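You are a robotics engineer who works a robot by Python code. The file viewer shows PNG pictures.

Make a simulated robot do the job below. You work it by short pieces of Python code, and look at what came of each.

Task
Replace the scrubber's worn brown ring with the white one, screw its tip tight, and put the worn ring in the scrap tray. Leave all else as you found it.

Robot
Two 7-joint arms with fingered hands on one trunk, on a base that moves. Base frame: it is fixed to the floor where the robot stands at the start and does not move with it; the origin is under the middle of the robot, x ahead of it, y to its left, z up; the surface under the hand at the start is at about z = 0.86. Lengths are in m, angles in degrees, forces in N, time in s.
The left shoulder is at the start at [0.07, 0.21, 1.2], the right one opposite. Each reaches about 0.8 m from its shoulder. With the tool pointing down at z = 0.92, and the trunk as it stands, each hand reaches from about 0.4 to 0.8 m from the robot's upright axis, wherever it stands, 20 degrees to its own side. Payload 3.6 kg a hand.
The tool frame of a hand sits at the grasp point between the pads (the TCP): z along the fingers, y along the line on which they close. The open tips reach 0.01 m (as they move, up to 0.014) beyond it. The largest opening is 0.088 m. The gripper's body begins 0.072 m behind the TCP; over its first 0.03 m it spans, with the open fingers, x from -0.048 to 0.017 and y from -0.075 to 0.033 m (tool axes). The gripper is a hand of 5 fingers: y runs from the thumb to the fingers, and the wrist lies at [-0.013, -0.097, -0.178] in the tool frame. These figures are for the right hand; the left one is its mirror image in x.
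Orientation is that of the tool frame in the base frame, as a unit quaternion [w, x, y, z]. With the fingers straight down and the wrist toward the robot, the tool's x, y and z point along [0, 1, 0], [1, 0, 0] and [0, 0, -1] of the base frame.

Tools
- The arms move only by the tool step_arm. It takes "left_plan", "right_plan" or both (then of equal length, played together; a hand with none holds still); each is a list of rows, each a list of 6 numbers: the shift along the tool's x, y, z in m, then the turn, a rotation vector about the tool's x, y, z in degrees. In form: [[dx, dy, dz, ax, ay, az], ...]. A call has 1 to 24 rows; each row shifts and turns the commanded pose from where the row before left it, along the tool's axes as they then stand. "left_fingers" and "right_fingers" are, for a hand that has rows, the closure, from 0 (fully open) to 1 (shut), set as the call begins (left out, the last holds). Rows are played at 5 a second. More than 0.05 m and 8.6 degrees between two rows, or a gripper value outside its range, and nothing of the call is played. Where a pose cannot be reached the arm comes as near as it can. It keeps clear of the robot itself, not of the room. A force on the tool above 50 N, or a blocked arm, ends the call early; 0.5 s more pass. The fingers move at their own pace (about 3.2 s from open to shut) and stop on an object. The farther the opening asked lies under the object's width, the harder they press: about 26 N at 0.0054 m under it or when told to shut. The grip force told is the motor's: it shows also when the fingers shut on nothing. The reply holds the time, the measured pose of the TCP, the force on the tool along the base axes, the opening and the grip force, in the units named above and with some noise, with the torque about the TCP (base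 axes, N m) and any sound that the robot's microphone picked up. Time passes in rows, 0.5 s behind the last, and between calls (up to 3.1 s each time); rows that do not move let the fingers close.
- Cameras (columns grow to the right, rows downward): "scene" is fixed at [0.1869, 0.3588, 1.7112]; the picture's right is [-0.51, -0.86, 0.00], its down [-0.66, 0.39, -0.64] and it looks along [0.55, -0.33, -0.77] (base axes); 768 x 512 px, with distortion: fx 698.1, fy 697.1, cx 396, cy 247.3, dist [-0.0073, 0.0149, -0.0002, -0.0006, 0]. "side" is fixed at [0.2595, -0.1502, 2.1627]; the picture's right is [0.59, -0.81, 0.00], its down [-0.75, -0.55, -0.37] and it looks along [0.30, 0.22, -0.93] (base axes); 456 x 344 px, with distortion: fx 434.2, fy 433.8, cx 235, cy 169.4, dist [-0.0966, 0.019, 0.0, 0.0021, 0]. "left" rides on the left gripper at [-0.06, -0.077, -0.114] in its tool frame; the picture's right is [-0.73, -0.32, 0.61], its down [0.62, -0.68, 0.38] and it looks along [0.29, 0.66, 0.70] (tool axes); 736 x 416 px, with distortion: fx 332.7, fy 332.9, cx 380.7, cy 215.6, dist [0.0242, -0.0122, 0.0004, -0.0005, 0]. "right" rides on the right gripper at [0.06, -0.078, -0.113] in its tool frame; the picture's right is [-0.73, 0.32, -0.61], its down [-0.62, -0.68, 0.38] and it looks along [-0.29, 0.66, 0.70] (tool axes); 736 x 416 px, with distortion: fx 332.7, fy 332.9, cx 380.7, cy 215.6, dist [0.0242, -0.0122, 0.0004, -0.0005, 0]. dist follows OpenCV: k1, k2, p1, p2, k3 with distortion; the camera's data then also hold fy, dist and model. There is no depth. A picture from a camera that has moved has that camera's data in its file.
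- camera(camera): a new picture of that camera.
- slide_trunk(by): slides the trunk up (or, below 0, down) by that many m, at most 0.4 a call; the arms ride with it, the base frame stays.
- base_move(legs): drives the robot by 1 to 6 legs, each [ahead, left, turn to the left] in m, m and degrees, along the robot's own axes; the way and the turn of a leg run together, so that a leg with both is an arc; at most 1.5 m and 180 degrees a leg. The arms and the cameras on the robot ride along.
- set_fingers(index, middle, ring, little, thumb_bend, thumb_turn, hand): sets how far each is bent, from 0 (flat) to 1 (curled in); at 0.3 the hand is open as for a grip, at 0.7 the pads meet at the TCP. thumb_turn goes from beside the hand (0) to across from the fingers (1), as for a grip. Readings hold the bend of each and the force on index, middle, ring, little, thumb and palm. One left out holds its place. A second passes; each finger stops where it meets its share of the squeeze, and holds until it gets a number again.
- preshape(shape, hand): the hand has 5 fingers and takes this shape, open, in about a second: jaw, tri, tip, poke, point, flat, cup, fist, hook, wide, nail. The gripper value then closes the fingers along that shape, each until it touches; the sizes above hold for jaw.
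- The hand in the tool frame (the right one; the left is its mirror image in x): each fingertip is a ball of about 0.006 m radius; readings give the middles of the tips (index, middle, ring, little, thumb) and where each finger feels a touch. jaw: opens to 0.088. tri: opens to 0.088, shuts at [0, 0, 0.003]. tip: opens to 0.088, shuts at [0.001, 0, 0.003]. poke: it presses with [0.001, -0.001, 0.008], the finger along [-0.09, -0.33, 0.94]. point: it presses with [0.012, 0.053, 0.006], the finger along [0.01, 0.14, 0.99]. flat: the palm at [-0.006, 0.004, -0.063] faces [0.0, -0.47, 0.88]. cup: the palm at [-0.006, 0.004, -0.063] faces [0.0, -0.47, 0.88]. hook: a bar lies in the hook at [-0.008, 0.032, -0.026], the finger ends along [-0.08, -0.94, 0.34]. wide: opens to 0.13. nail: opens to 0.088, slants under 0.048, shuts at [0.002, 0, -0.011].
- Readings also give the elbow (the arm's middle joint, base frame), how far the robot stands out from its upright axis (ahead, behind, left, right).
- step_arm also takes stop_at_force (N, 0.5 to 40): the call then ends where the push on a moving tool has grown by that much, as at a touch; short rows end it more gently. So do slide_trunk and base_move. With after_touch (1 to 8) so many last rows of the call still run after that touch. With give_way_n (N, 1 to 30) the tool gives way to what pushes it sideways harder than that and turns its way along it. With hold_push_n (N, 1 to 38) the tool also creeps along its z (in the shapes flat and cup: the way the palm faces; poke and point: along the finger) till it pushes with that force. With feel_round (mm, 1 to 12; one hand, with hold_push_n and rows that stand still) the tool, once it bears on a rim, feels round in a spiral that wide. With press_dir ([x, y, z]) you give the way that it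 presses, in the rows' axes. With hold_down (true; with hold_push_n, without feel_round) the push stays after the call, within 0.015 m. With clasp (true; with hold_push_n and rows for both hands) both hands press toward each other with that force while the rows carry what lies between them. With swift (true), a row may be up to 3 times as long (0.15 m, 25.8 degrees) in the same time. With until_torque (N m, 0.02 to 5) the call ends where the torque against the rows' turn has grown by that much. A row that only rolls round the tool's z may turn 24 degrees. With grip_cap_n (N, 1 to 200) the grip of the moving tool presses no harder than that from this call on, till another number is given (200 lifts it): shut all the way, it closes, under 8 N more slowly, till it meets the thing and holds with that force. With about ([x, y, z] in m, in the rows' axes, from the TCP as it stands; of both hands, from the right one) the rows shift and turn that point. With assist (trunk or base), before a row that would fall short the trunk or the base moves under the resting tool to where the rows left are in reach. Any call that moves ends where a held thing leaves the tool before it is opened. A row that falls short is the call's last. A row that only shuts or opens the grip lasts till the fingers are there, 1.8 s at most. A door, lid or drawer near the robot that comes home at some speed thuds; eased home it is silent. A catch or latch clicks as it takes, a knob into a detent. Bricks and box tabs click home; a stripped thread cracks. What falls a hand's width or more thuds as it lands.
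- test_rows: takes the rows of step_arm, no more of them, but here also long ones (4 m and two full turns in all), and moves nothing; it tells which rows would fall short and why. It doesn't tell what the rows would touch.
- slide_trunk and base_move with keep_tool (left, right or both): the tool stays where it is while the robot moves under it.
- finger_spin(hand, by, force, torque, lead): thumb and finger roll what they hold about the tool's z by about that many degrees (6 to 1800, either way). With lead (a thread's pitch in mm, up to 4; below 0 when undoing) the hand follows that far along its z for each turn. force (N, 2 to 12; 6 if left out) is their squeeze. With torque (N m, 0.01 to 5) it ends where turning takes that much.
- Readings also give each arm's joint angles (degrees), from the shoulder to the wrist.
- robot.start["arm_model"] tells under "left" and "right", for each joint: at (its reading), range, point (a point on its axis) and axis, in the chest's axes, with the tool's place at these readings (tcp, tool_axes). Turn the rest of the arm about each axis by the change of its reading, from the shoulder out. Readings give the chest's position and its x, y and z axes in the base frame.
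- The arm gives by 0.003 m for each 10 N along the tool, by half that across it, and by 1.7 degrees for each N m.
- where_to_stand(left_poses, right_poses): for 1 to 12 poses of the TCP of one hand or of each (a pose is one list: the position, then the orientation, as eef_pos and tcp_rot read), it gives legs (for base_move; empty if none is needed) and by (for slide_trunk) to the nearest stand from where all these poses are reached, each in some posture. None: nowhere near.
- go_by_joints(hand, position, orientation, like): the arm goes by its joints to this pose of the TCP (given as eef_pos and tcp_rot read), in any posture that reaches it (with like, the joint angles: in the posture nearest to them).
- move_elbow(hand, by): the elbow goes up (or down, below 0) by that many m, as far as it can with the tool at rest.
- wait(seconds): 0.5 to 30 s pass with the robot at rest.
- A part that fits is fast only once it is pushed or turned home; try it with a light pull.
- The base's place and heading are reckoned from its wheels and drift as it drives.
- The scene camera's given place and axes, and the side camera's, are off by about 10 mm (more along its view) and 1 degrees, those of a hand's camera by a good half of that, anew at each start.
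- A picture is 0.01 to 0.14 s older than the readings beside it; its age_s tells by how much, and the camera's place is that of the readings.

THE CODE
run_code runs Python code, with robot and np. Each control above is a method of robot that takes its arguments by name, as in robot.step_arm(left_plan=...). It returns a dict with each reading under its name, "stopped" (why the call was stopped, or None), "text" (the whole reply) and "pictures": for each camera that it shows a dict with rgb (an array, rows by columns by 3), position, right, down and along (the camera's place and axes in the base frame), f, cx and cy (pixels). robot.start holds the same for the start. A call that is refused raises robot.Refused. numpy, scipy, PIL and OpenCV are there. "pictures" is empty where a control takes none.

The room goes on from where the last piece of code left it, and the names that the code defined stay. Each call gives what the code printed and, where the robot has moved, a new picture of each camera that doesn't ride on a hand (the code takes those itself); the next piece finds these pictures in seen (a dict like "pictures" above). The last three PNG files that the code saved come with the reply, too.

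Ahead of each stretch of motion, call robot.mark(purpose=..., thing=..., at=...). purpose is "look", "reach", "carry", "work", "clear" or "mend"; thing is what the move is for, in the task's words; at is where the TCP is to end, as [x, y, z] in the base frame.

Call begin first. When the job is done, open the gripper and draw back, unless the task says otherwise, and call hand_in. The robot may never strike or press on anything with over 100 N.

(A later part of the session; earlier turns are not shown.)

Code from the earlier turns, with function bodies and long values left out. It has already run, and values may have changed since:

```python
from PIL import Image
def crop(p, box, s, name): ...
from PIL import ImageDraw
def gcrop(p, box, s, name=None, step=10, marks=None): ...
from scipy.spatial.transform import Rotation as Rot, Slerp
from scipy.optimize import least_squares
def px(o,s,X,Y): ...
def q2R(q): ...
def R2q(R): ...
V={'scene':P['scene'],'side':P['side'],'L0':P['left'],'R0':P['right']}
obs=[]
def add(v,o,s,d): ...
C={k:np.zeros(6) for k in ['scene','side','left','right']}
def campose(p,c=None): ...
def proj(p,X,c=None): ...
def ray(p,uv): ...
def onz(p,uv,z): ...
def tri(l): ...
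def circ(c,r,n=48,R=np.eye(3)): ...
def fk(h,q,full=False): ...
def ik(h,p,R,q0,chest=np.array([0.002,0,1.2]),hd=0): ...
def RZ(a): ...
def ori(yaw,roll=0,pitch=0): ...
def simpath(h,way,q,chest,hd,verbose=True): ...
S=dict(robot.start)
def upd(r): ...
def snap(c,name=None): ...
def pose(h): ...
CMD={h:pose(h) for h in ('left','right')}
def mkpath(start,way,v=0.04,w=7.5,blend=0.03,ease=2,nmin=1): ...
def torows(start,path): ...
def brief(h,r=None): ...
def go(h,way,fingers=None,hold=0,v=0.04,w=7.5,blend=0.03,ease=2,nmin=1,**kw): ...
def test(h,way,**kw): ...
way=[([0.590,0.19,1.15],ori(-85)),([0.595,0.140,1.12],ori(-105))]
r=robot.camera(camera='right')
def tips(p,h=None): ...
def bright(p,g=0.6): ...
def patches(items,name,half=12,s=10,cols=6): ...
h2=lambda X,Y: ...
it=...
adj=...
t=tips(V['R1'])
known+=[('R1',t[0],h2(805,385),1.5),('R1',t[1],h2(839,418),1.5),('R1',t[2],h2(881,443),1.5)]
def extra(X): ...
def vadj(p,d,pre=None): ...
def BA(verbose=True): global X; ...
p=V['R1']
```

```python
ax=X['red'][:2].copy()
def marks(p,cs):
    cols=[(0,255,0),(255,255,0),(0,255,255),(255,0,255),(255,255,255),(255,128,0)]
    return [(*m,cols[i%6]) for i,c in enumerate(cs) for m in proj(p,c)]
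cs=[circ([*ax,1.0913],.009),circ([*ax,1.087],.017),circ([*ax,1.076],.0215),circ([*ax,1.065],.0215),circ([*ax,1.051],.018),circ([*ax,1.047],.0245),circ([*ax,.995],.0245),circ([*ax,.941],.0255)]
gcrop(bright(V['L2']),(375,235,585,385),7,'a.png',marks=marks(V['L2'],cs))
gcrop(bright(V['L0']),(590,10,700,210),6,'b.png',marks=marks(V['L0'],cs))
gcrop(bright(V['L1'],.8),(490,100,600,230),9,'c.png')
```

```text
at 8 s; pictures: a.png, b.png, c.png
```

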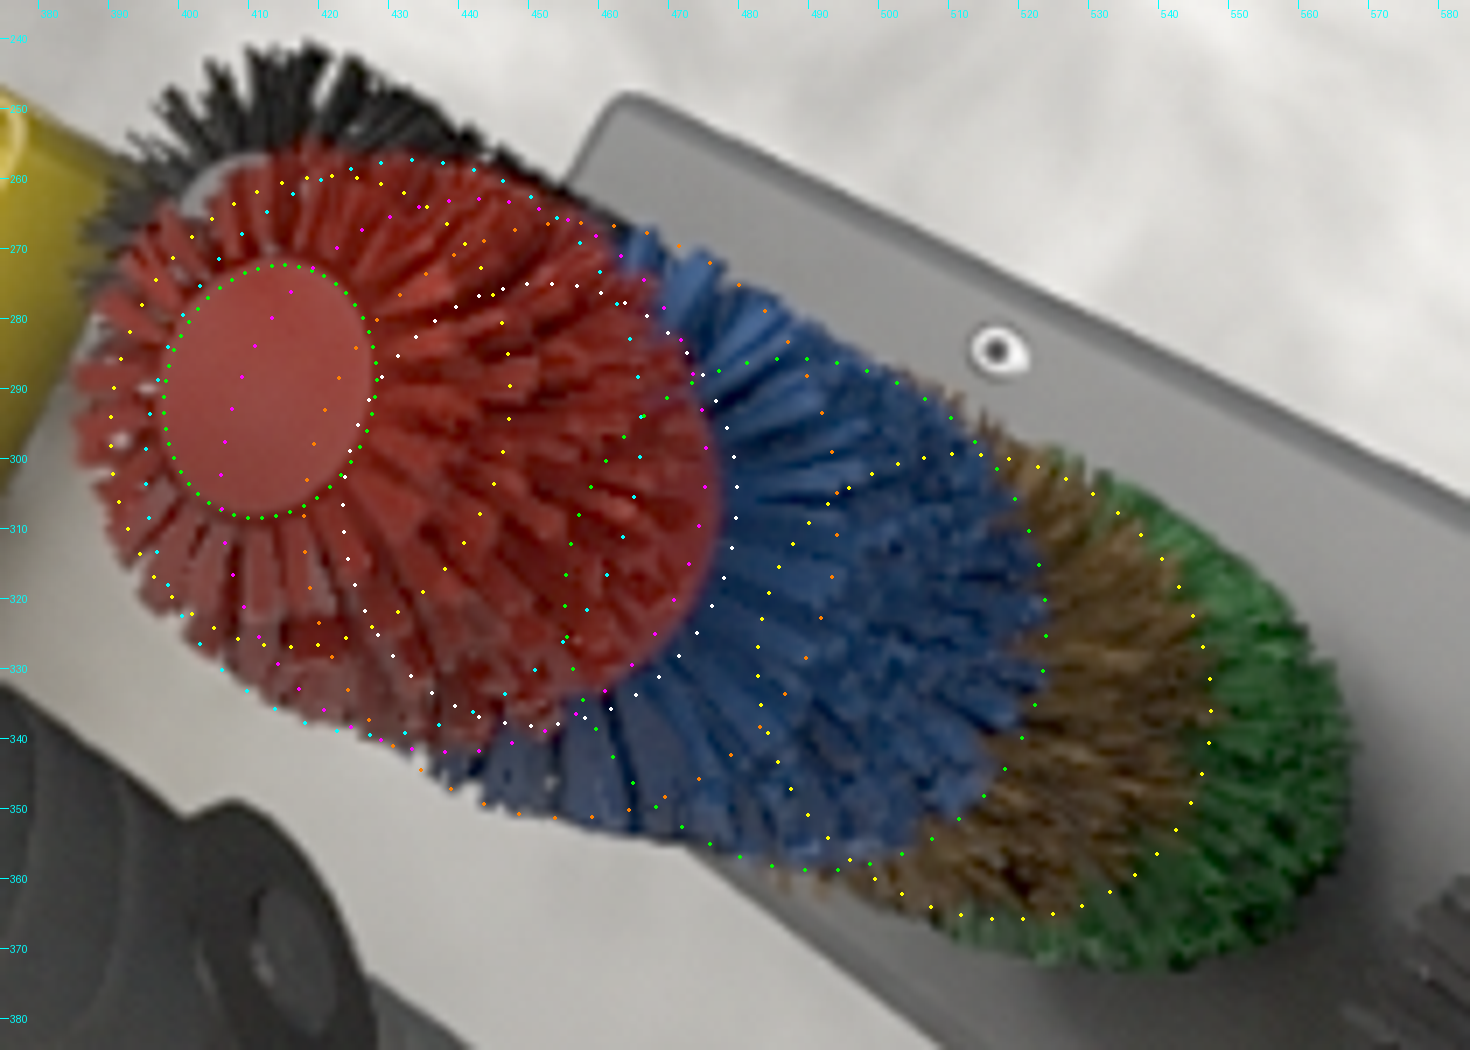

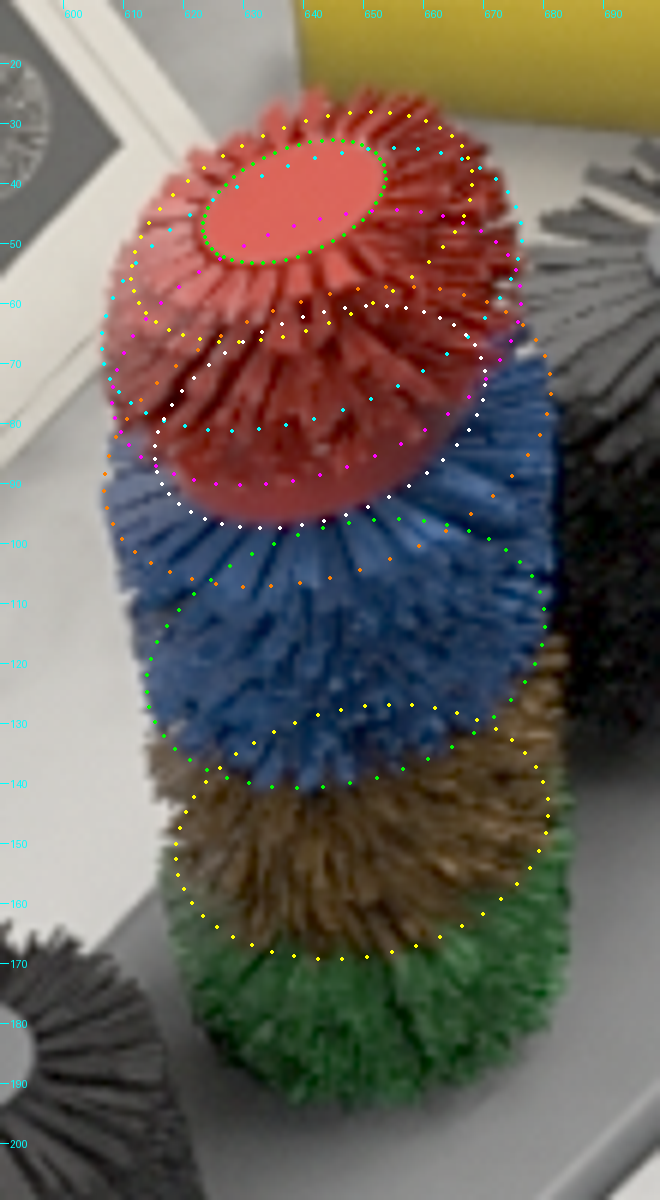

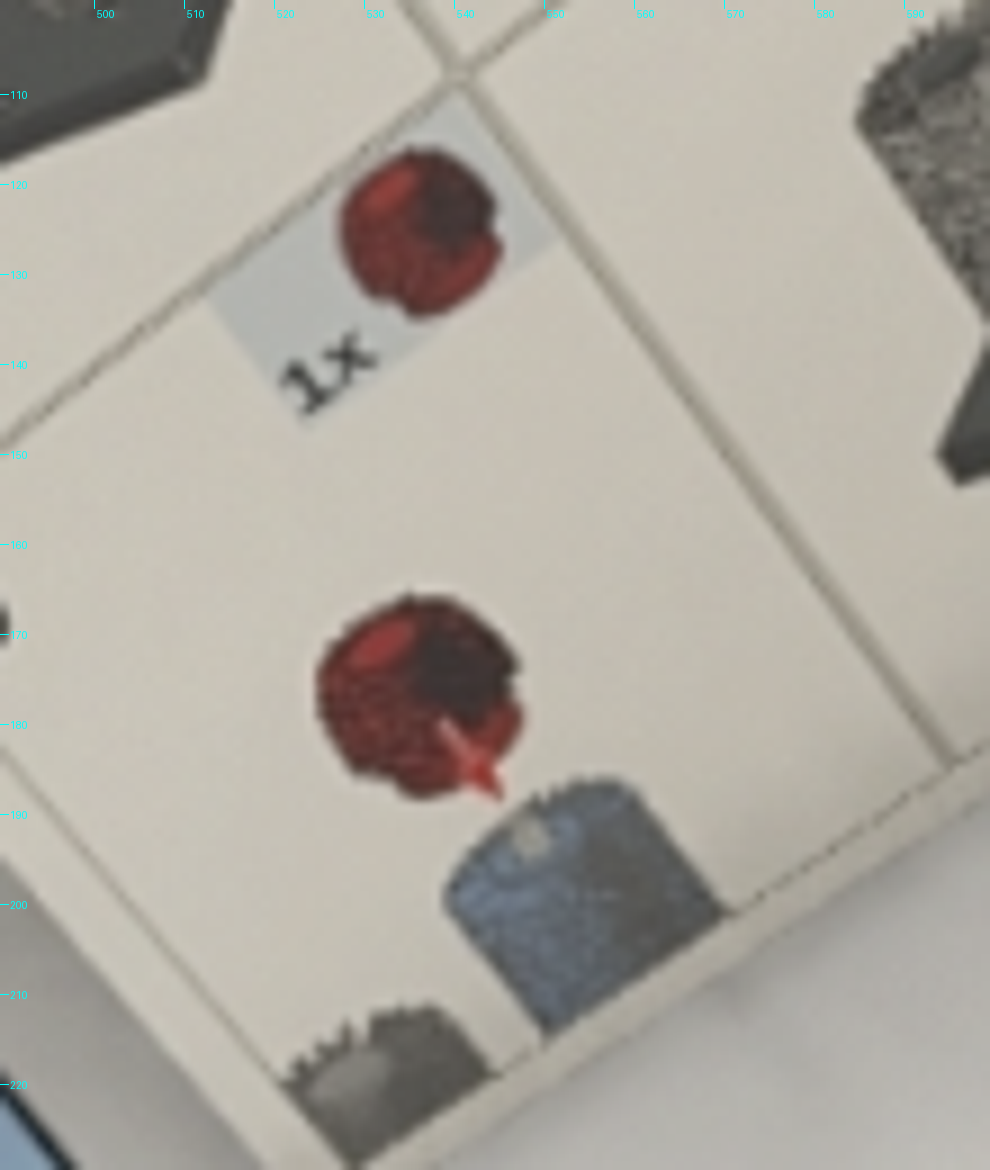

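```python
robot.mark(purpose="reach", thing="scrubber's tip", at=[float(ax[0]),float(ax[1]),1.078])
r=go('left',[([*ax,1.078],ori(-105))],fingers=0.27,v=0.015)
print(S['left_fingertips'])
r=go('left',[],fingers=1.0,hold=5,grip_cap_n=22)
print(r['text'])
p=snap('left','L3'); gcrop(bright(p),(250,130,736,416),3,'left.png',step=20,marks=marks(p,cs[:1]+[tips(p)]))
```

```text
left t 9.4 pos [0.5929 0.1375 1.0782] err mm [-0.3 -0.4  0.2] rot err [-0.  -0.2 -0.1] F [-1.5, 0.1, -0.7] T [0.02, -0.02, 0.01] w 0.063 grip 0.1 [0.0, 0.0, 0.0, 0.0, 0.1, 0.0] q [104.5, 33.2, -99.9, 92.4, 135.0, -69.7, -65.7] stopped None
   > left joints allow a turn about the tool's z of: [30.0, -200.0]
[[-0.0075, 0.0391, 0.0031], [0.007, 0.0376, 0.0036], [0.0209, -0.0056, -0.0464], [0.0303, -0.007, -0.0518], [0.0002, -0.0383, 0.0015]]
left t 12.0 pos [0.5925 0.1377 1.0784] err mm [-0.7 -0.2  0.4] rot err [-0.  -0.2 -0.1] F [-1.7, 1.2, 0.2] T [0.02, 0.01, -0.02] w 0.0304 grip 22.3 [9.8, 9.4, 0.0, 0.1, 19.8, 0.0] q [104.5, 33.2, -99.9, 92.4, 134.9, -69.8, -65.7] stopped None
   > left_mean force: [-0.6, 0.19, -0.13]
   > left_touch: [[-0.0059, 0.0188, 0.0029], [0.0085, 0.0187, 0.0024], -, -, [-0.0005, -0.0206, 0.0026]]
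   > right_mean force: [-0.16, -0.01, -0.02]
   > left joints allow a turn about the tool's z of: [30.0, -200.0]
clock: 12.0
left_eef_pos: [0.5925, 0.1377, 1.0784]
left_tcp_rot: [0.0, 0.991, -0.131, 0.002]
left_wrist_force: [-1.7, 1.2, 0.2]
left_mean force: [-0.6, 0.19, -0.13]
left_ft_torque: [0.02, 0.01, -0.02]
left_gripper_width: 0.0304
left_grasp_force: 22.3
left_shape: tri
left_bend: [0.56, 0.55, 1.0, 1.0, 0.55, 1.0]
left_finger forces: [9.8, 9.4, 0.0, 0.1, 19.8, 0.0]
left_fingertips: [[-0.0076, 0.022, 0.0025], [0.0081, 0.022, 0.0031], [0.0217, -0.0058, -0.0526], [0.0297, -0.0056, -0.0577], [-0.0013, -0.0232, 0.0015]]
left_touch: [[-0.0059, 0.0188, 0.0029], [0.0085, 0.0187, 0.0024], -, -, [-0.0005, -0.0206, 0.0026]]
left_joint angles: [104.5, 33.2, -99.9, 92.4, 134.9, -69.8, -65.7]
left_elbow: [0.4021, 0.4152, 1.2656]
right_eef_pos: [0.7154, -0.0131, 1.2934]
right_tcp_rot: [0.0, 0.631, 0.776, -0.001]
right_wrist_force: [0.0, 0.1, 0.0]
right_mean force: [-0.16, -0.01, -0.02]
right_ft_torque: [-0.01, -0.06, -0.01]
right_gripper_width: 0.0877
right_grasp_force: 0.0
right_shape: jaw
right_bend: [0.3, 0.3, 0.3, 0.3, 0.3, 0.97]
right_finger forces: [0.1, 0.1, 0.0, 0.1, 0.1, 0.1]
right_fingertips: [[0.0049, 0.0488, 0.0015], [-0.0086, 0.0503, 0.0044], [-0.0226, 0.0495, 0.0003], [-0.0363, 0.0481, -0.0166], [-0.0003, -0.0507, 0.0011]]
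right_joint angles: [134.5, 33.0, -103.6, 86.8, 96.8, -81.0, 52.5]
right_elbow: [0.4856, -0.288, 1.3869]
left joints allow a turn about the tool's z of: [30.0, -200.0]
trunk travel left (down, up): [-0.736, 0.204]
robot x, y, heading: [0.1471, 0.0072, 11.5]
stands out: [0.618, 0.267, 0.424, 0.426]
chest position: [0.1503, 0.0037, 1.2005]
chest axes: [[0.9791, 0.2034, -0.0029], [-0.2034, 0.9791, -0.0002], [0.0028, 0.0008, 1.0]]
at 12 s; pictures: scene, side, left.png
```

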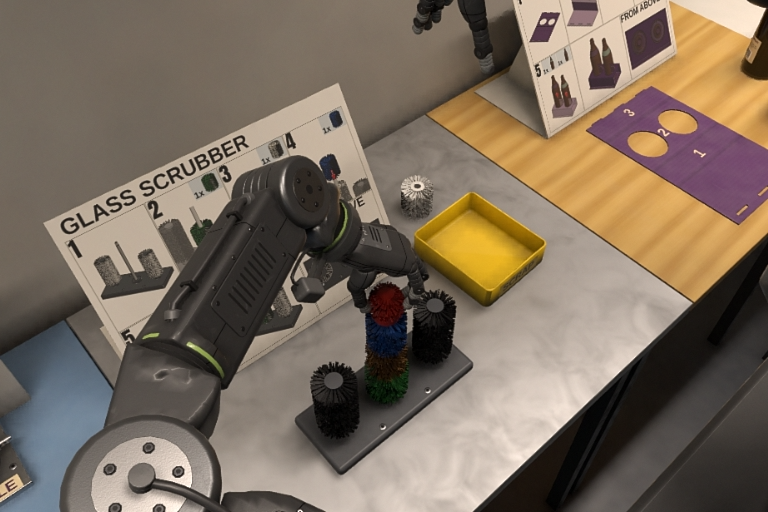

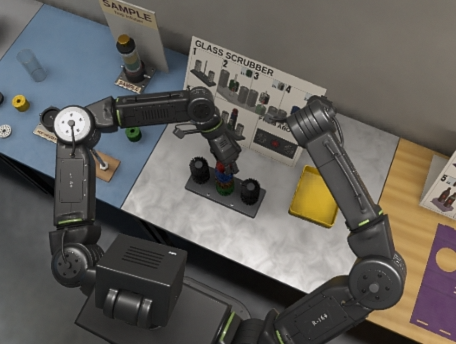

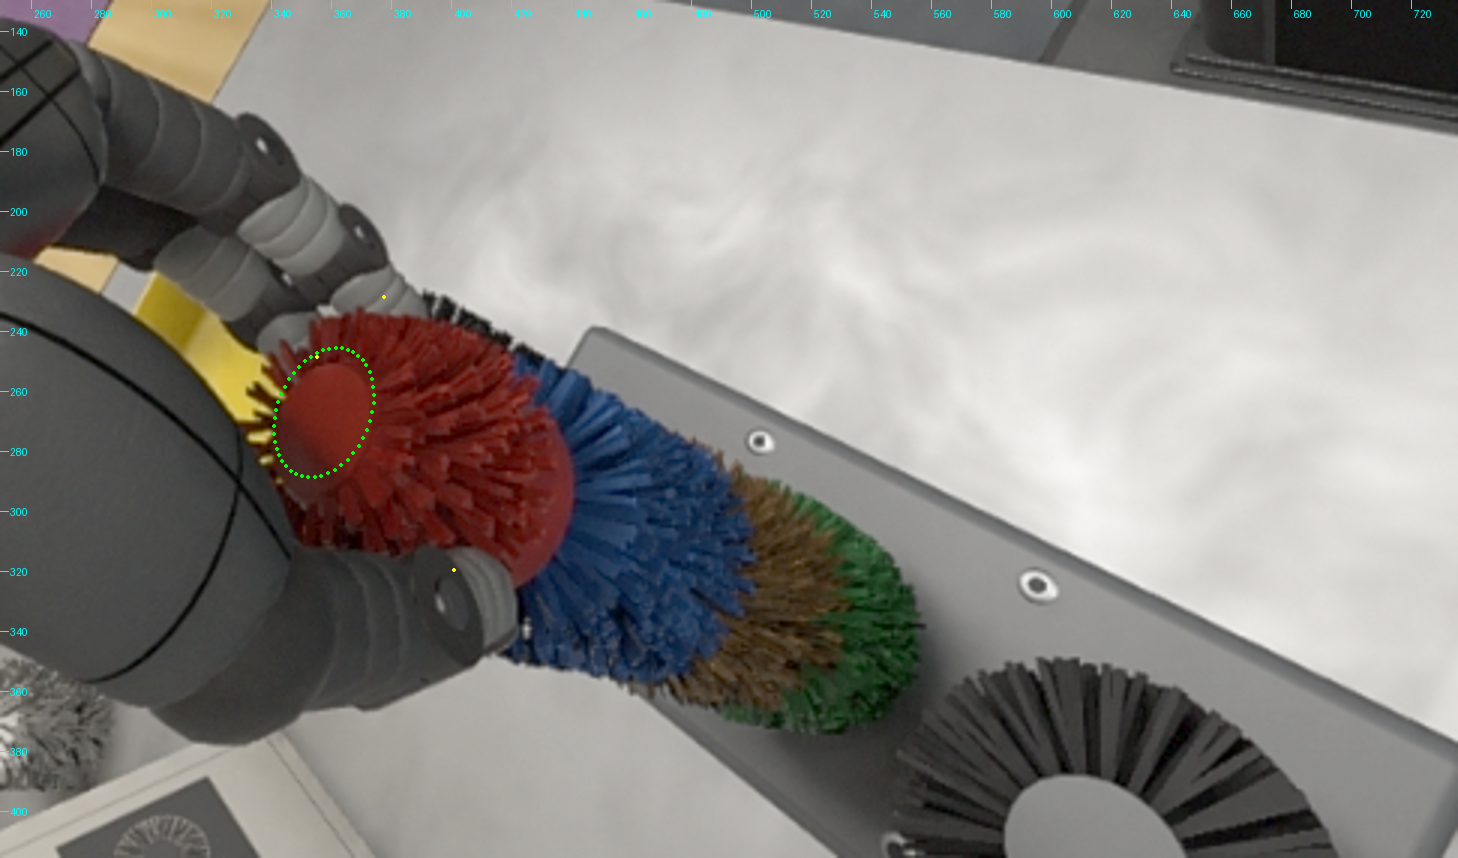

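```python
robot.mark(purpose="work", thing="scrubber's tip", at=[float(ax[0]),float(ax[1]),1.078])
r=go('left',[([*ax,1.078],ori(-90))],w=4,ease=1,until_torque=1.2)
print(S['left_fingertips'])
p=snap('left','L4'); gcrop(bright(p),(250,130,736,416),3,'left.png',step=20,marks=marks(p,cs[:1]+[tips(p)]))
```

```text
left t 13.4 pos [0.5921 0.1371 1.0798] err mm [-1.1 -0.8  1.8] rot err [ 0.2  0.  -0.2] F [-0.1, 0.2, 0.4] T [0.03, -0.01, -0.01] w 0.0298 grip 22.1 [10.0, 10.3, 0.0, 0.1, 19.9, 0.0] q [108.2, 36.9, -103.7, 99.2, 131.7, -59.3, -50.9] stopped None
   > left_touch: [[-0.0063, 0.0183, 0.0026], [0.0081, 0.0191, 0.0025], -, -, [0.0029, -0.0198, 0.0028]]
   > left joints allow a turn about the tool's z of: [40.0, -190.0]
[[-0.0062, 0.0205, 0.0028], [0.0075, 0.0226, 0.0034], [0.0205, -0.005, -0.0555], [0.0317, -0.0051, -0.059], [0.0005, -0.0247, 0.0023]]
at 13 s; pictures: scene, side, left.png
```

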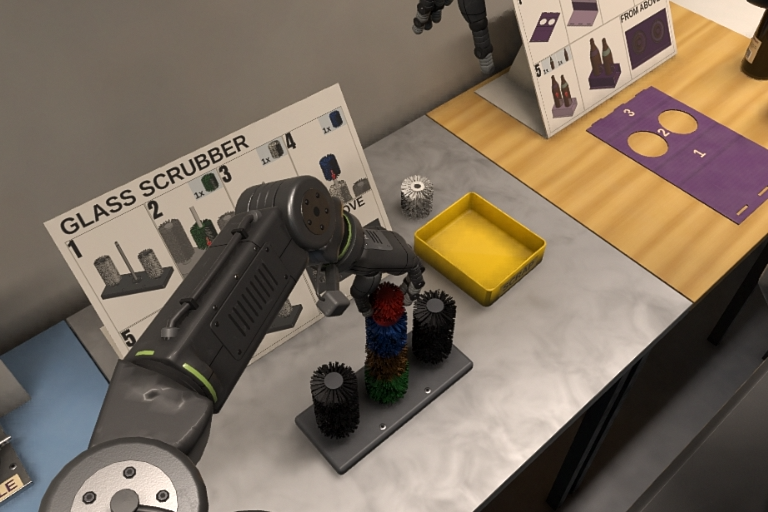

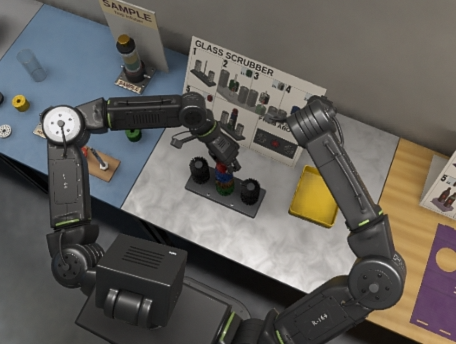

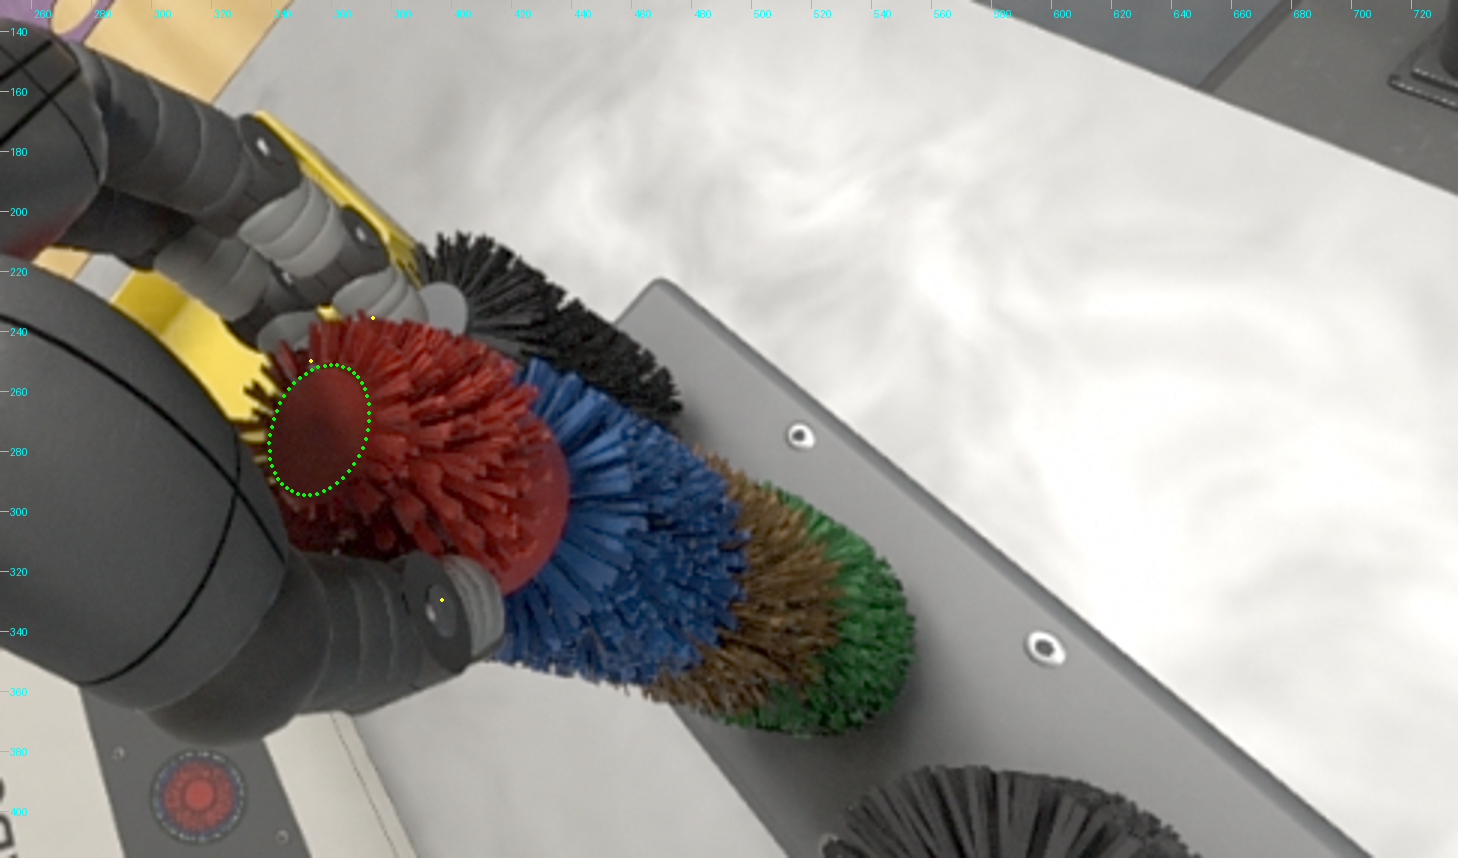

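```python
def play(h,path,fingers=None,**kw):
    rows=torows(CMD[h],path)
    rows=[[0.0 if abs(x)<1e-7 else x for x in r] for r in rows]
    a={h+'_plan':rows}
    if fingers is not None: a[h+'_fingers']=fingers
    r=upd(robot.step_arm(**a,**kw)); CMD[h]=path[-1]; brief(h,r)
    if r['stopped'] or any(k in kw for k in('hold_push_n','give_way_n')): CMD[h]=pose(h)
    return r
def rollpath(p,y0,y1,w=12,ease=2):
    n=1
    while True:
        wt=np.array([min(1,(i+1)/(ease+1),(n-i)/(ease+1)) for i in range(n)])
        if wt.sum()*w>=abs(y1-y0): break
        n+=1
    return [(np.array(p,float),ori(y0+(y1-y0)*s)) for s in np.cumsum(wt)/wt.sum()]
path=rollpath([*ax,1.078],-90,55,w=11)+[(np.array([*ax,1.080]),ori(55))]*4
print(robot.test_rows(left_plan=torows(CMD['left'],path))['text'])
r=play('left',path,until_torque=0.8)
p=snap('left','L5'); gcrop(bright(p),(250,0,736,416),3,'left.png',step=20,marks=marks(p,cs[:1]+[tips(p)]+[np.array(list(X.values()))]))
```

```text
every row is in reach
left fingertips at the last pose, as now bent (base frame): [[0.61, 0.15, 1.077], [0.599, 0.16, 1.077], [0.572, 0.145, 1.135], [0.564, 0.15, 1.139], [0.577, 0.118, 1.078]]
left t 17.6 pos [0.5938 0.1369 1.0796] err mm [ 0.6 -1.  -0.4] rot err [ 0.2 -0.2  0.1] F [4.5, 0.0, -3.6] T [-0.01, -0.01, -0.01] w 0.0301 grip 22.1 [12.8, 11.4, 0.0, 0.1, 19.8, 0.0] q [137.1, 5.5, -127.0, 110.9, 99.6, -75.9, 132.7] stopped None
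   > left_mean force: [3.81, -0.85, -3.17]
   > left_touch: [[-0.005, 0.0186, 0.0047], [0.0056, 0.0194, 0.0035], -, -, [0.0005, -0.0197, 0.0035]]
   > right_mean force: [0.03, 0.05, -0.05]
   > left joints allow a turn about the tool's z of: [190.0, -40.0]
at 18 s; pictures: scene, side, left.png
```

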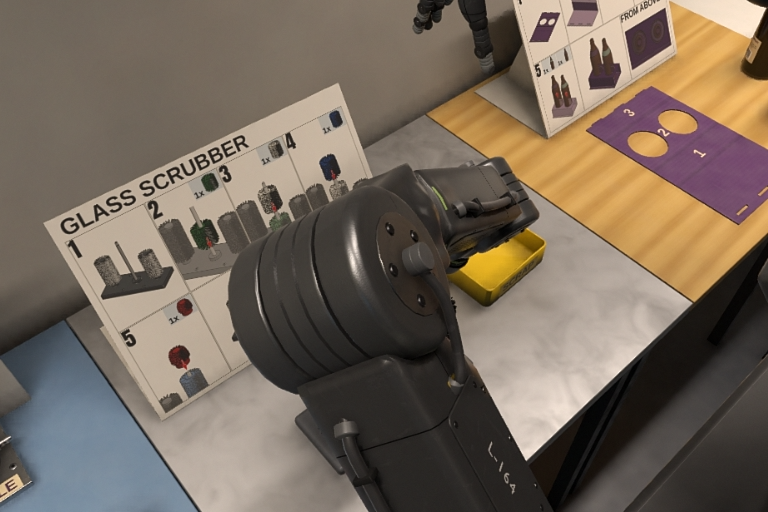

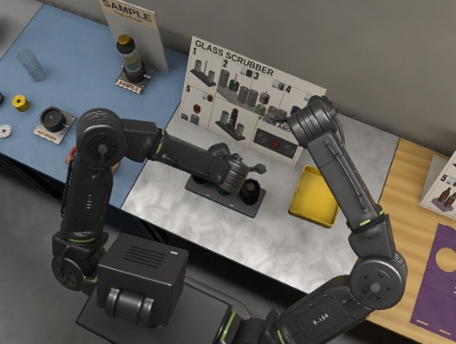

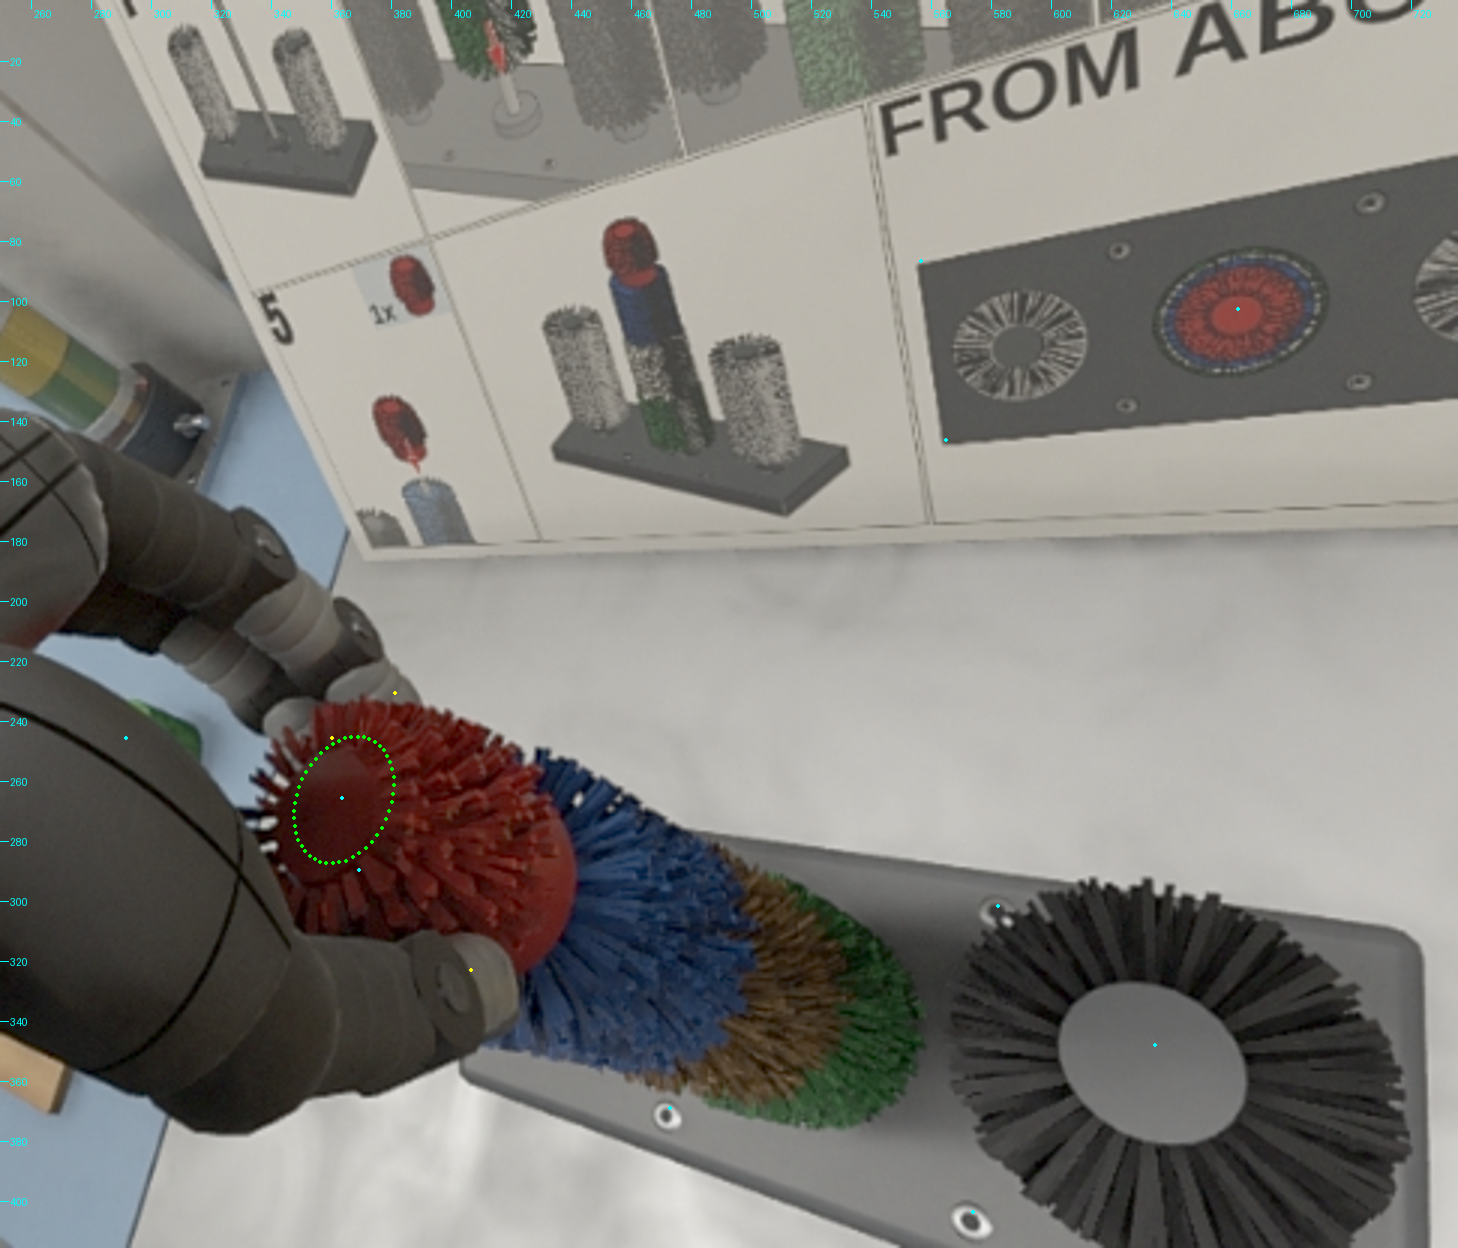

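```python
add('L5',(250,0),3,dict(f1=(917,264),f4=(942,446),fc=(1237,315),bR=(1153,1063),sL=(667,1116),sR=(972,1221),sBR=(997,913)))
add('L3',(250,130),3,dict(sR=(760,441),sL=(1038,585)))
add('L4',(250,130),3,dict(sR=(800,436),sL=(1045,648)))
BA(False)
ax=X['red'][:2].copy(); print(ax)
def yaw_of(R): return np.degrees(np.arctan2(R[1,1],R[0,1]))
def unscrew_stroke(z,ya=-110,yb=50):
    y=yaw_of(CMD['left'][1]); p=np.array([*ax,z])
    play('left',[CMD['left'],(p,ori(y))]+rollpath(p,y,ya,w=18),fingers=0.40)
    play('left',[CMD['left']]*2,fingers=1.0,grip_cap_n=18)
    return play('left',rollpath(p,ya,yb,w=14)+[(p+[0,0,.0025],ori(yb))]*4,until_torque=0.8)
robot.mark(purpose="work", thing="scrubber's tip", at=[float(ax[0]),float(ax[1]),1.08])
r=unscrew_stroke(1.0785)
p=snap('left','L6'); gcrop(bright(p),(250,130,736,416),3,'left.png',step=20,marks=marks(p,[circ(X['red'],.009),tips(p),np.array(list(X.values()))]))
```

```text
cost 33.13876787116027 pre [ 0.0003 -0.0002 -0.0029]
scene [-1.2541  1.3142 -9.0065] [ 0.7983 -0.4701 -1.3099]
side [-3.1253  4.0864  8.0001] [-0.0088 -0.1008 -0.2473]
left [0.6198 0.7794 1.9604] [-0.1768 -0.0434  0.1662]
right [-0.1864  5.6735 -1.4138] [-0.2507  0.0048 -0.1464]
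L0 [-0.1 -0.1  0.3] [ 0.03 -0.06 -0.08]
L1 [ 0.2 -0.4  0.1] [-0.08 -0.05 -0.07]
L2 [-0.1  0.3 -0.3] [ 0.09 -0.08  0.04]
L3 [-0.6 -0.3  0.1] [-0.07  0.13 -0.02]
L4 [-0.1  0.1  0.1] [ 0.    0.02 -0.02]
L5 [ 1.1  0.3 -0.3] [-0.03  0.   -0.04]
R0 [ 0.1  0.1 -0.1] [-0.01  0.    0.04]
R1 [ 0.1 -0.   0.4] [-0.01 -0.04 -0.01]
[('L2', [-1.3, 2.9]), ('L2', [-0.8, 2.3]), ('L2', [-3.2, -0.1]), ('scene', [-0.8, -1.0]), ('scene', [-0.2, -1.0]), ('R1', [1.3, 0.5]), ('R1', [-1.4, -0.1]), ('R1', [-0.6, 1.1])]
bL [0.5757 0.2182 0.994 ] [0.6 0.5 1.2] 
bR [0.6095 0.0571 0.9941] [0.6 0.5 1.1] 
cTL [0.8511 0.4446 1.1248] [1.6 1.1 1.2] 
cTR [0.9263 0.0294 1.1247] [1.5 0.9 1.2] 
f1 [0.7954 0.162  0.9451] [0.9 0.7 1.4] 
f2 [0.8198 0.0267 0.9452] [1.2 0.8 1.5] 
f3 [0.7919 0.0216 0.8955] [1.1 0.8 1.6] 
f4 [0.7671 0.1569 0.896 ] [0.9 0.7 1.5] 
fc [0.7934 0.0916 0.9206] [1.1 0.7 1.5] 
green [0.5685 0.4972 0.8944] [1.4 1.8 4.1] 
red [0.5928 0.1377 1.0919] [0.5 0.5 1. ] 
sBR [0.6384 0.1081 0.8717] [0.8 1.  4.3] 
sL [0.547  0.1693 0.8773] [0.5 0.5 1.4] 
sR [0.5637 0.0908 0.8772] [0.6 0.5 1.4] 
tc [ 1.0854 -0.2204  0.8609] [2.7 1.9 2.3] 
tf [ 0.5009 -0.3451  0.8609] [1.5 2.3 2.3] 
white [ 0.876  -0.077   0.9151] [1.6 1.1 1.8] 
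[0.5928 0.1377]
left t 22.2 pos [0.5926 0.1367 1.0796] err mm [-0.2 -1.   1.1] rot err [ 0.1 -0.   0.2] F [0.3, -0.4, -0.2] T [-0.01, 0.02, 0.02] w 0.0551 grip 0.0 [0.0, 0.0, 0.0, 0.0, 0.0, 0.1] q [103.7, 31.7, -99.1, 90.2, 136.0, -73.4, -69.9] stopped None
   > left joints allow a turn about the tool's z of: [20.0, -210.0]
left t 24.4 pos [0.5926 0.1365 1.0794] err mm [-0.2 -1.2  0.9] rot err [ 0.1 -0.   0.2] F [-0.9, -1.0, 0.8] T [-0.05, -0.02, 0.02] w 0.0328 grip 12.5 [6.4, 6.6, 0.0, 0.1, 11.2, 0.1] q [103.7, 31.7, -99.1, 90.2, 135.9, -73.4, -69.9] stopped None
   > left_mean force: [-0.52, -0.32, 0.05]
   > left_touch: [[-0.006, 0.0177, 0.004], [0.0054, 0.0178, 0.0043], -, -, [0.0001, -0.0221, 0.0028]]
   > right_mean force: [0.09, 0.18, 0.23]
   > left joints allow a turn about the tool's z of: [20.0, -210.0]
left t 28.4 pos [0.5943 0.1375 1.0805] err mm [ 1.5 -0.2 -0.5] rot err [0. 0. 0.] F [5.2, 3.0, -4.4] T [-0.01, -0.05, 0.02] w 0.0311 grip 17.9 [10.9, 10.9, 0.0, 0.0, 14.4, 0.1] q [137.6, 7.1, -126.7, 112.6, 97.3, -74.1, 129.4] stopped None
   > left_mean force: [5.58, 2.58, -3.2]
   > left_touch: [[-0.0058, 0.0204, 0.004], [0.0064, 0.0201, 0.0042], -, -, [-0.0007, -0.0201, 0.0029]]
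   > right_mean force: [0.12, -0.04, 0.11]
   > left joints allow a turn about the tool's z of: [180.0, -50.0]
at 28 s; pictures: scene, side, left.png
```

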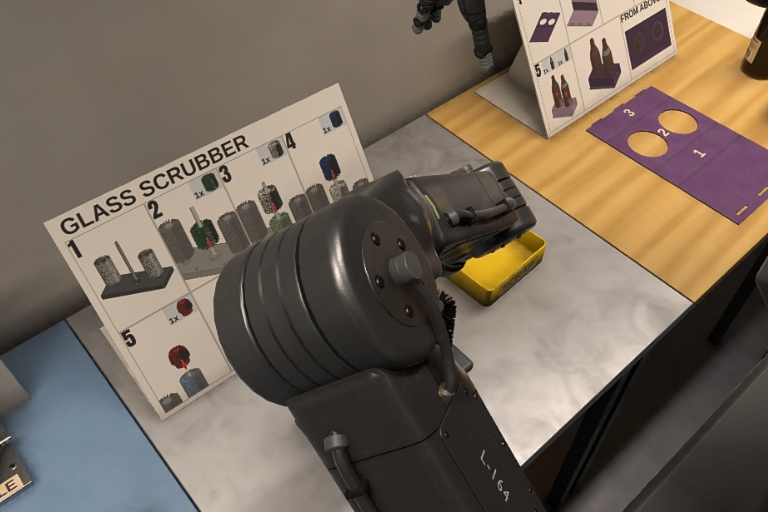

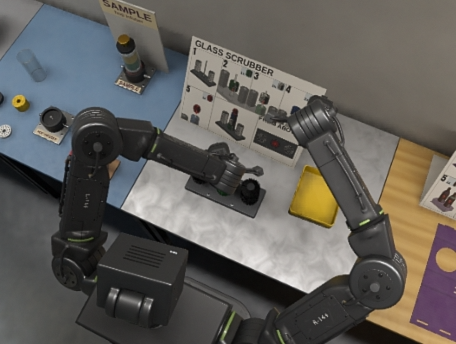

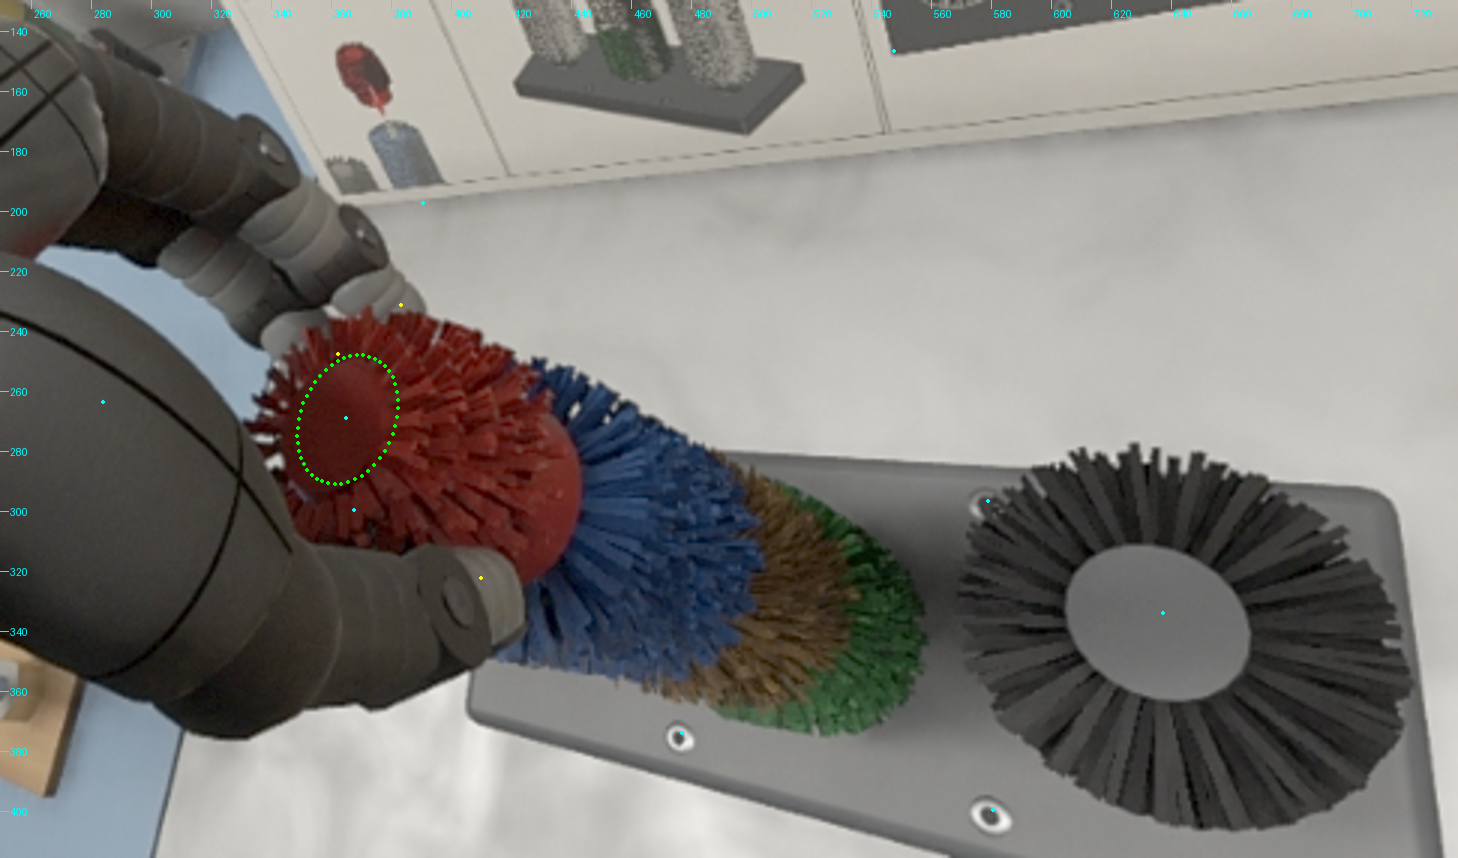

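```python
ax=np.array([0.5936,0.1379]); total=320; z=1.079
for i in range(3):
    r=unscrew_stroke(z); total+=160; z+=0.0007
    f=r['left_mean force']; print('TOTAL',total,f)
    if r['stopped'] or f[2]>-1.8 or np.hypot(f[0],f[1])>9: break
p=snap('left','L7'); gcrop(bright(p),(250,130,736,416),3,'left.png',step=20,marks=marks(p,[circ(X['red'],.009),tips(p),np.array(list(X.values()))]))
```

```text
left t 33.0 pos [0.5924 0.1363 1.08  ] err mm [-1.2 -1.6  1. ] rot err [ 0.1 -0.  -0. ] F [-0.7, -0.3, -0.4] T [-0.02, 0.01, 0.0] w 0.0543 grip 0.1 [0.0, 0.0, 0.1, 0.0, 0.0, 0.0] q [103.5, 31.6, -98.6, 89.9, 135.7, -73.8, -69.9] stopped None
   > left joints allow a turn about the tool's z of: [20.0, -210.0]
left t 34.9 pos [0.5925 0.1363 1.0799] err mm [-1.1 -1.6  0.9] rot err [ 0.1 -0.   0.1] F [0.1, 0.0, -0.1] T [-0.01, -0.02, 0.05] w 0.033 grip 13.0 [5.7, 7.0, 0.0, 0.0, 12.0, 0.0] q [103.5, 31.6, -98.6, 89.9, 135.7, -73.7, -69.8] stopped None
   > left_mean force: [-0.36, -0.57, 0.1]
   > left_touch: [[-0.0054, 0.0181, 0.0044], [0.0062, 0.0185, 0.0042], -, -, [0.0002, -0.0211, 0.0034]]
   > right_mean force: [0.05, 0.17, -0.01]
   > left joints allow a turn about the tool's z of: [20.0, -210.0]
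left t 38.6 pos [0.593  0.1374 1.0799] err mm [-0.6 -0.5 -1.6] rot err [-0.  -0.4  0.1] F [5.4, 2.0, -2.6] T [0.03, -0.06, -0.01] w 0.0297 grip 18.0 [10.1, 10.3, 0.0, 0.1, 15.1, 0.1] q [138.4, 6.6, -127.5, 112.9, 97.6, -72.9, 129.7] stopped None
   > left_mean force: [5.12, 1.59, -2.19]
   > left_touch: [[-0.0061, 0.019, 0.0037], [0.007, 0.0195, 0.0038], -, -, [0.0001, -0.0208, 0.0035]]
   > right_mean force: [0.27, 0.14, 0.18]
   > left joints allow a turn about the tool's z of: [180.0, -50.0]
TOTAL 480 [5.12, 1.59, -2.19]
left t 43.2 pos [0.5917 0.1376 1.0803] err mm [-1.9 -0.3  0.6] rot err [ 0.   0.  -0.1] F [0.0, -0.2, -0.6] T [0.02, 0.01, 0.02] w 0.054 grip 0.1 [0.0, 0.0, 0.0, 0.0, 0.0, 0.0] q [104.1, 31.6, -99.3, 90.0, 136.2, -73.6, -70.3] stopped None
   > left joints allow a turn about the tool's z of: [20.0, -210.0]
left t 45.4 pos [0.5925 0.1365 1.0807] err mm [-1.1 -1.4  1. ] rot err [ 0.1 -0.1 -0. ] F [0.8, -1.1, 1.1] T [-0.02, 0.0, -0.01] w 0.0317 grip 12.7 [6.5, 5.6, 0.1, 0.0, 10.9, 0.0] q [104.1, 31.6, -99.3, 90.0, 136.2, -73.5, -70.1] stopped None
   > left_mean force: [0.23, -0.52, 0.12]
   > left_touch: [[-0.0068, 0.0178, 0.004], [0.0065, 0.018, 0.004], -, -, [-0.0008, -0.0228, 0.003]]
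   > right_mean force: [-0.06, -0.08, 0.02]
   > left joints allow a turn about the tool's z of: [20.0, -210.0]
left t 49.1 pos [0.594  0.1387 1.0812] err mm [ 0.4  0.8 -1. ] rot err [0.1 0.1 0. ] F [2.0, 2.8, -2.5] T [0.01, -0.02, -0.01] w 0.0308 grip 18.1 [10.1, 8.9, 0.1, 0.0, 15.1, 0.0] q [136.6, 8.0, -125.8, 112.7, 96.4, -75.2, 129.4] stopped None
   > left_mean force: [2.99, 2.61, -2.69]
   > left_touch: [[-0.0066, 0.0185, 0.004], [0.0058, 0.0194, 0.0026], -, -, [-0.0019, -0.0202, 0.0019]]
   > right_mean force: [-0.04, 0.1, 0.11]
   > left joints allow a turn about the tool's z of: [180.0, -50.0]
TOTAL 640 [2.99, 2.61, -2.69]
left t 54.4 pos [0.594  0.1363 1.0803] err mm [ 0.4 -1.6 -0.1] rot err [ 0.1 -0.  -0.3] F [0.2, -0.3, 0.3] T [-0.01, 0.0, 0.01] w 0.0538 grip 0.1 [0.0, 0.1, 0.0, 0.0, 0.0, 0.0] q [103.8, 31.6, -98.7, 89.9, 136.0, -74.0, -70.2] stopped None
   > left joints allow a turn about the tool's z of: [20.0, -210.0]
left t 56.4 pos [0.5942 0.1362 1.0802] err mm [ 0.6 -1.7 -0.2] rot err [ 0.2 -0.  -0.1] F [-0.5, -1.8, -0.1] T [-0.02, -0.01, -0.01] w 0.0323 grip 13.3 [6.0, 6.9, 0.0, 0.0, 12.9, 0.0] q [103.8, 31.6, -98.7, 89.9, 135.9, -73.9, -70.1] stopped None
   > left_mean force: [-0.26, -0.56, -0.04]
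   > left_touch: [[-0.0059, 0.0177, 0.0042], [0.0061, 0.0187, 0.0039], -, -, [0.0004, -0.0215, 0.0033]]
   > right_mean force: [-0.17, -0.1, 0.03]
   > left joints allow a turn about the tool's z of: [20.0, -210.0]
left t 60.1 pos [0.5943 0.1378 1.0812] err mm [ 0.7 -0.1 -1.7] rot err [-0.  -0.1  0.1] F [2.4, 1.1, -6.7] T [0.0, 0.01, -0.03] w 0.0297 grip 18.1 [9.7, 9.3, 0.1, 0.0, 16.1, 0.0] q [137.6, 7.2, -126.8, 112.8, 97.1, -73.9, 129.6] stopped None
   > left_mean force: [2.5, 1.35, -5.32]
   > left_touch: [[-0.0071, 0.019, 0.0037], [0.0063, 0.0192, 0.004], -, -, [-0.0008, -0.0204, 0.0038]]
   > right_mean force: [-0.12, -0.13, 0.21]
   > left joints allow a turn about the tool's z of: [180.0, -50.0]
TOTAL 800 [2.5, 1.35, -5.32]
at 60 s; pictures: scene, side, left.png
```

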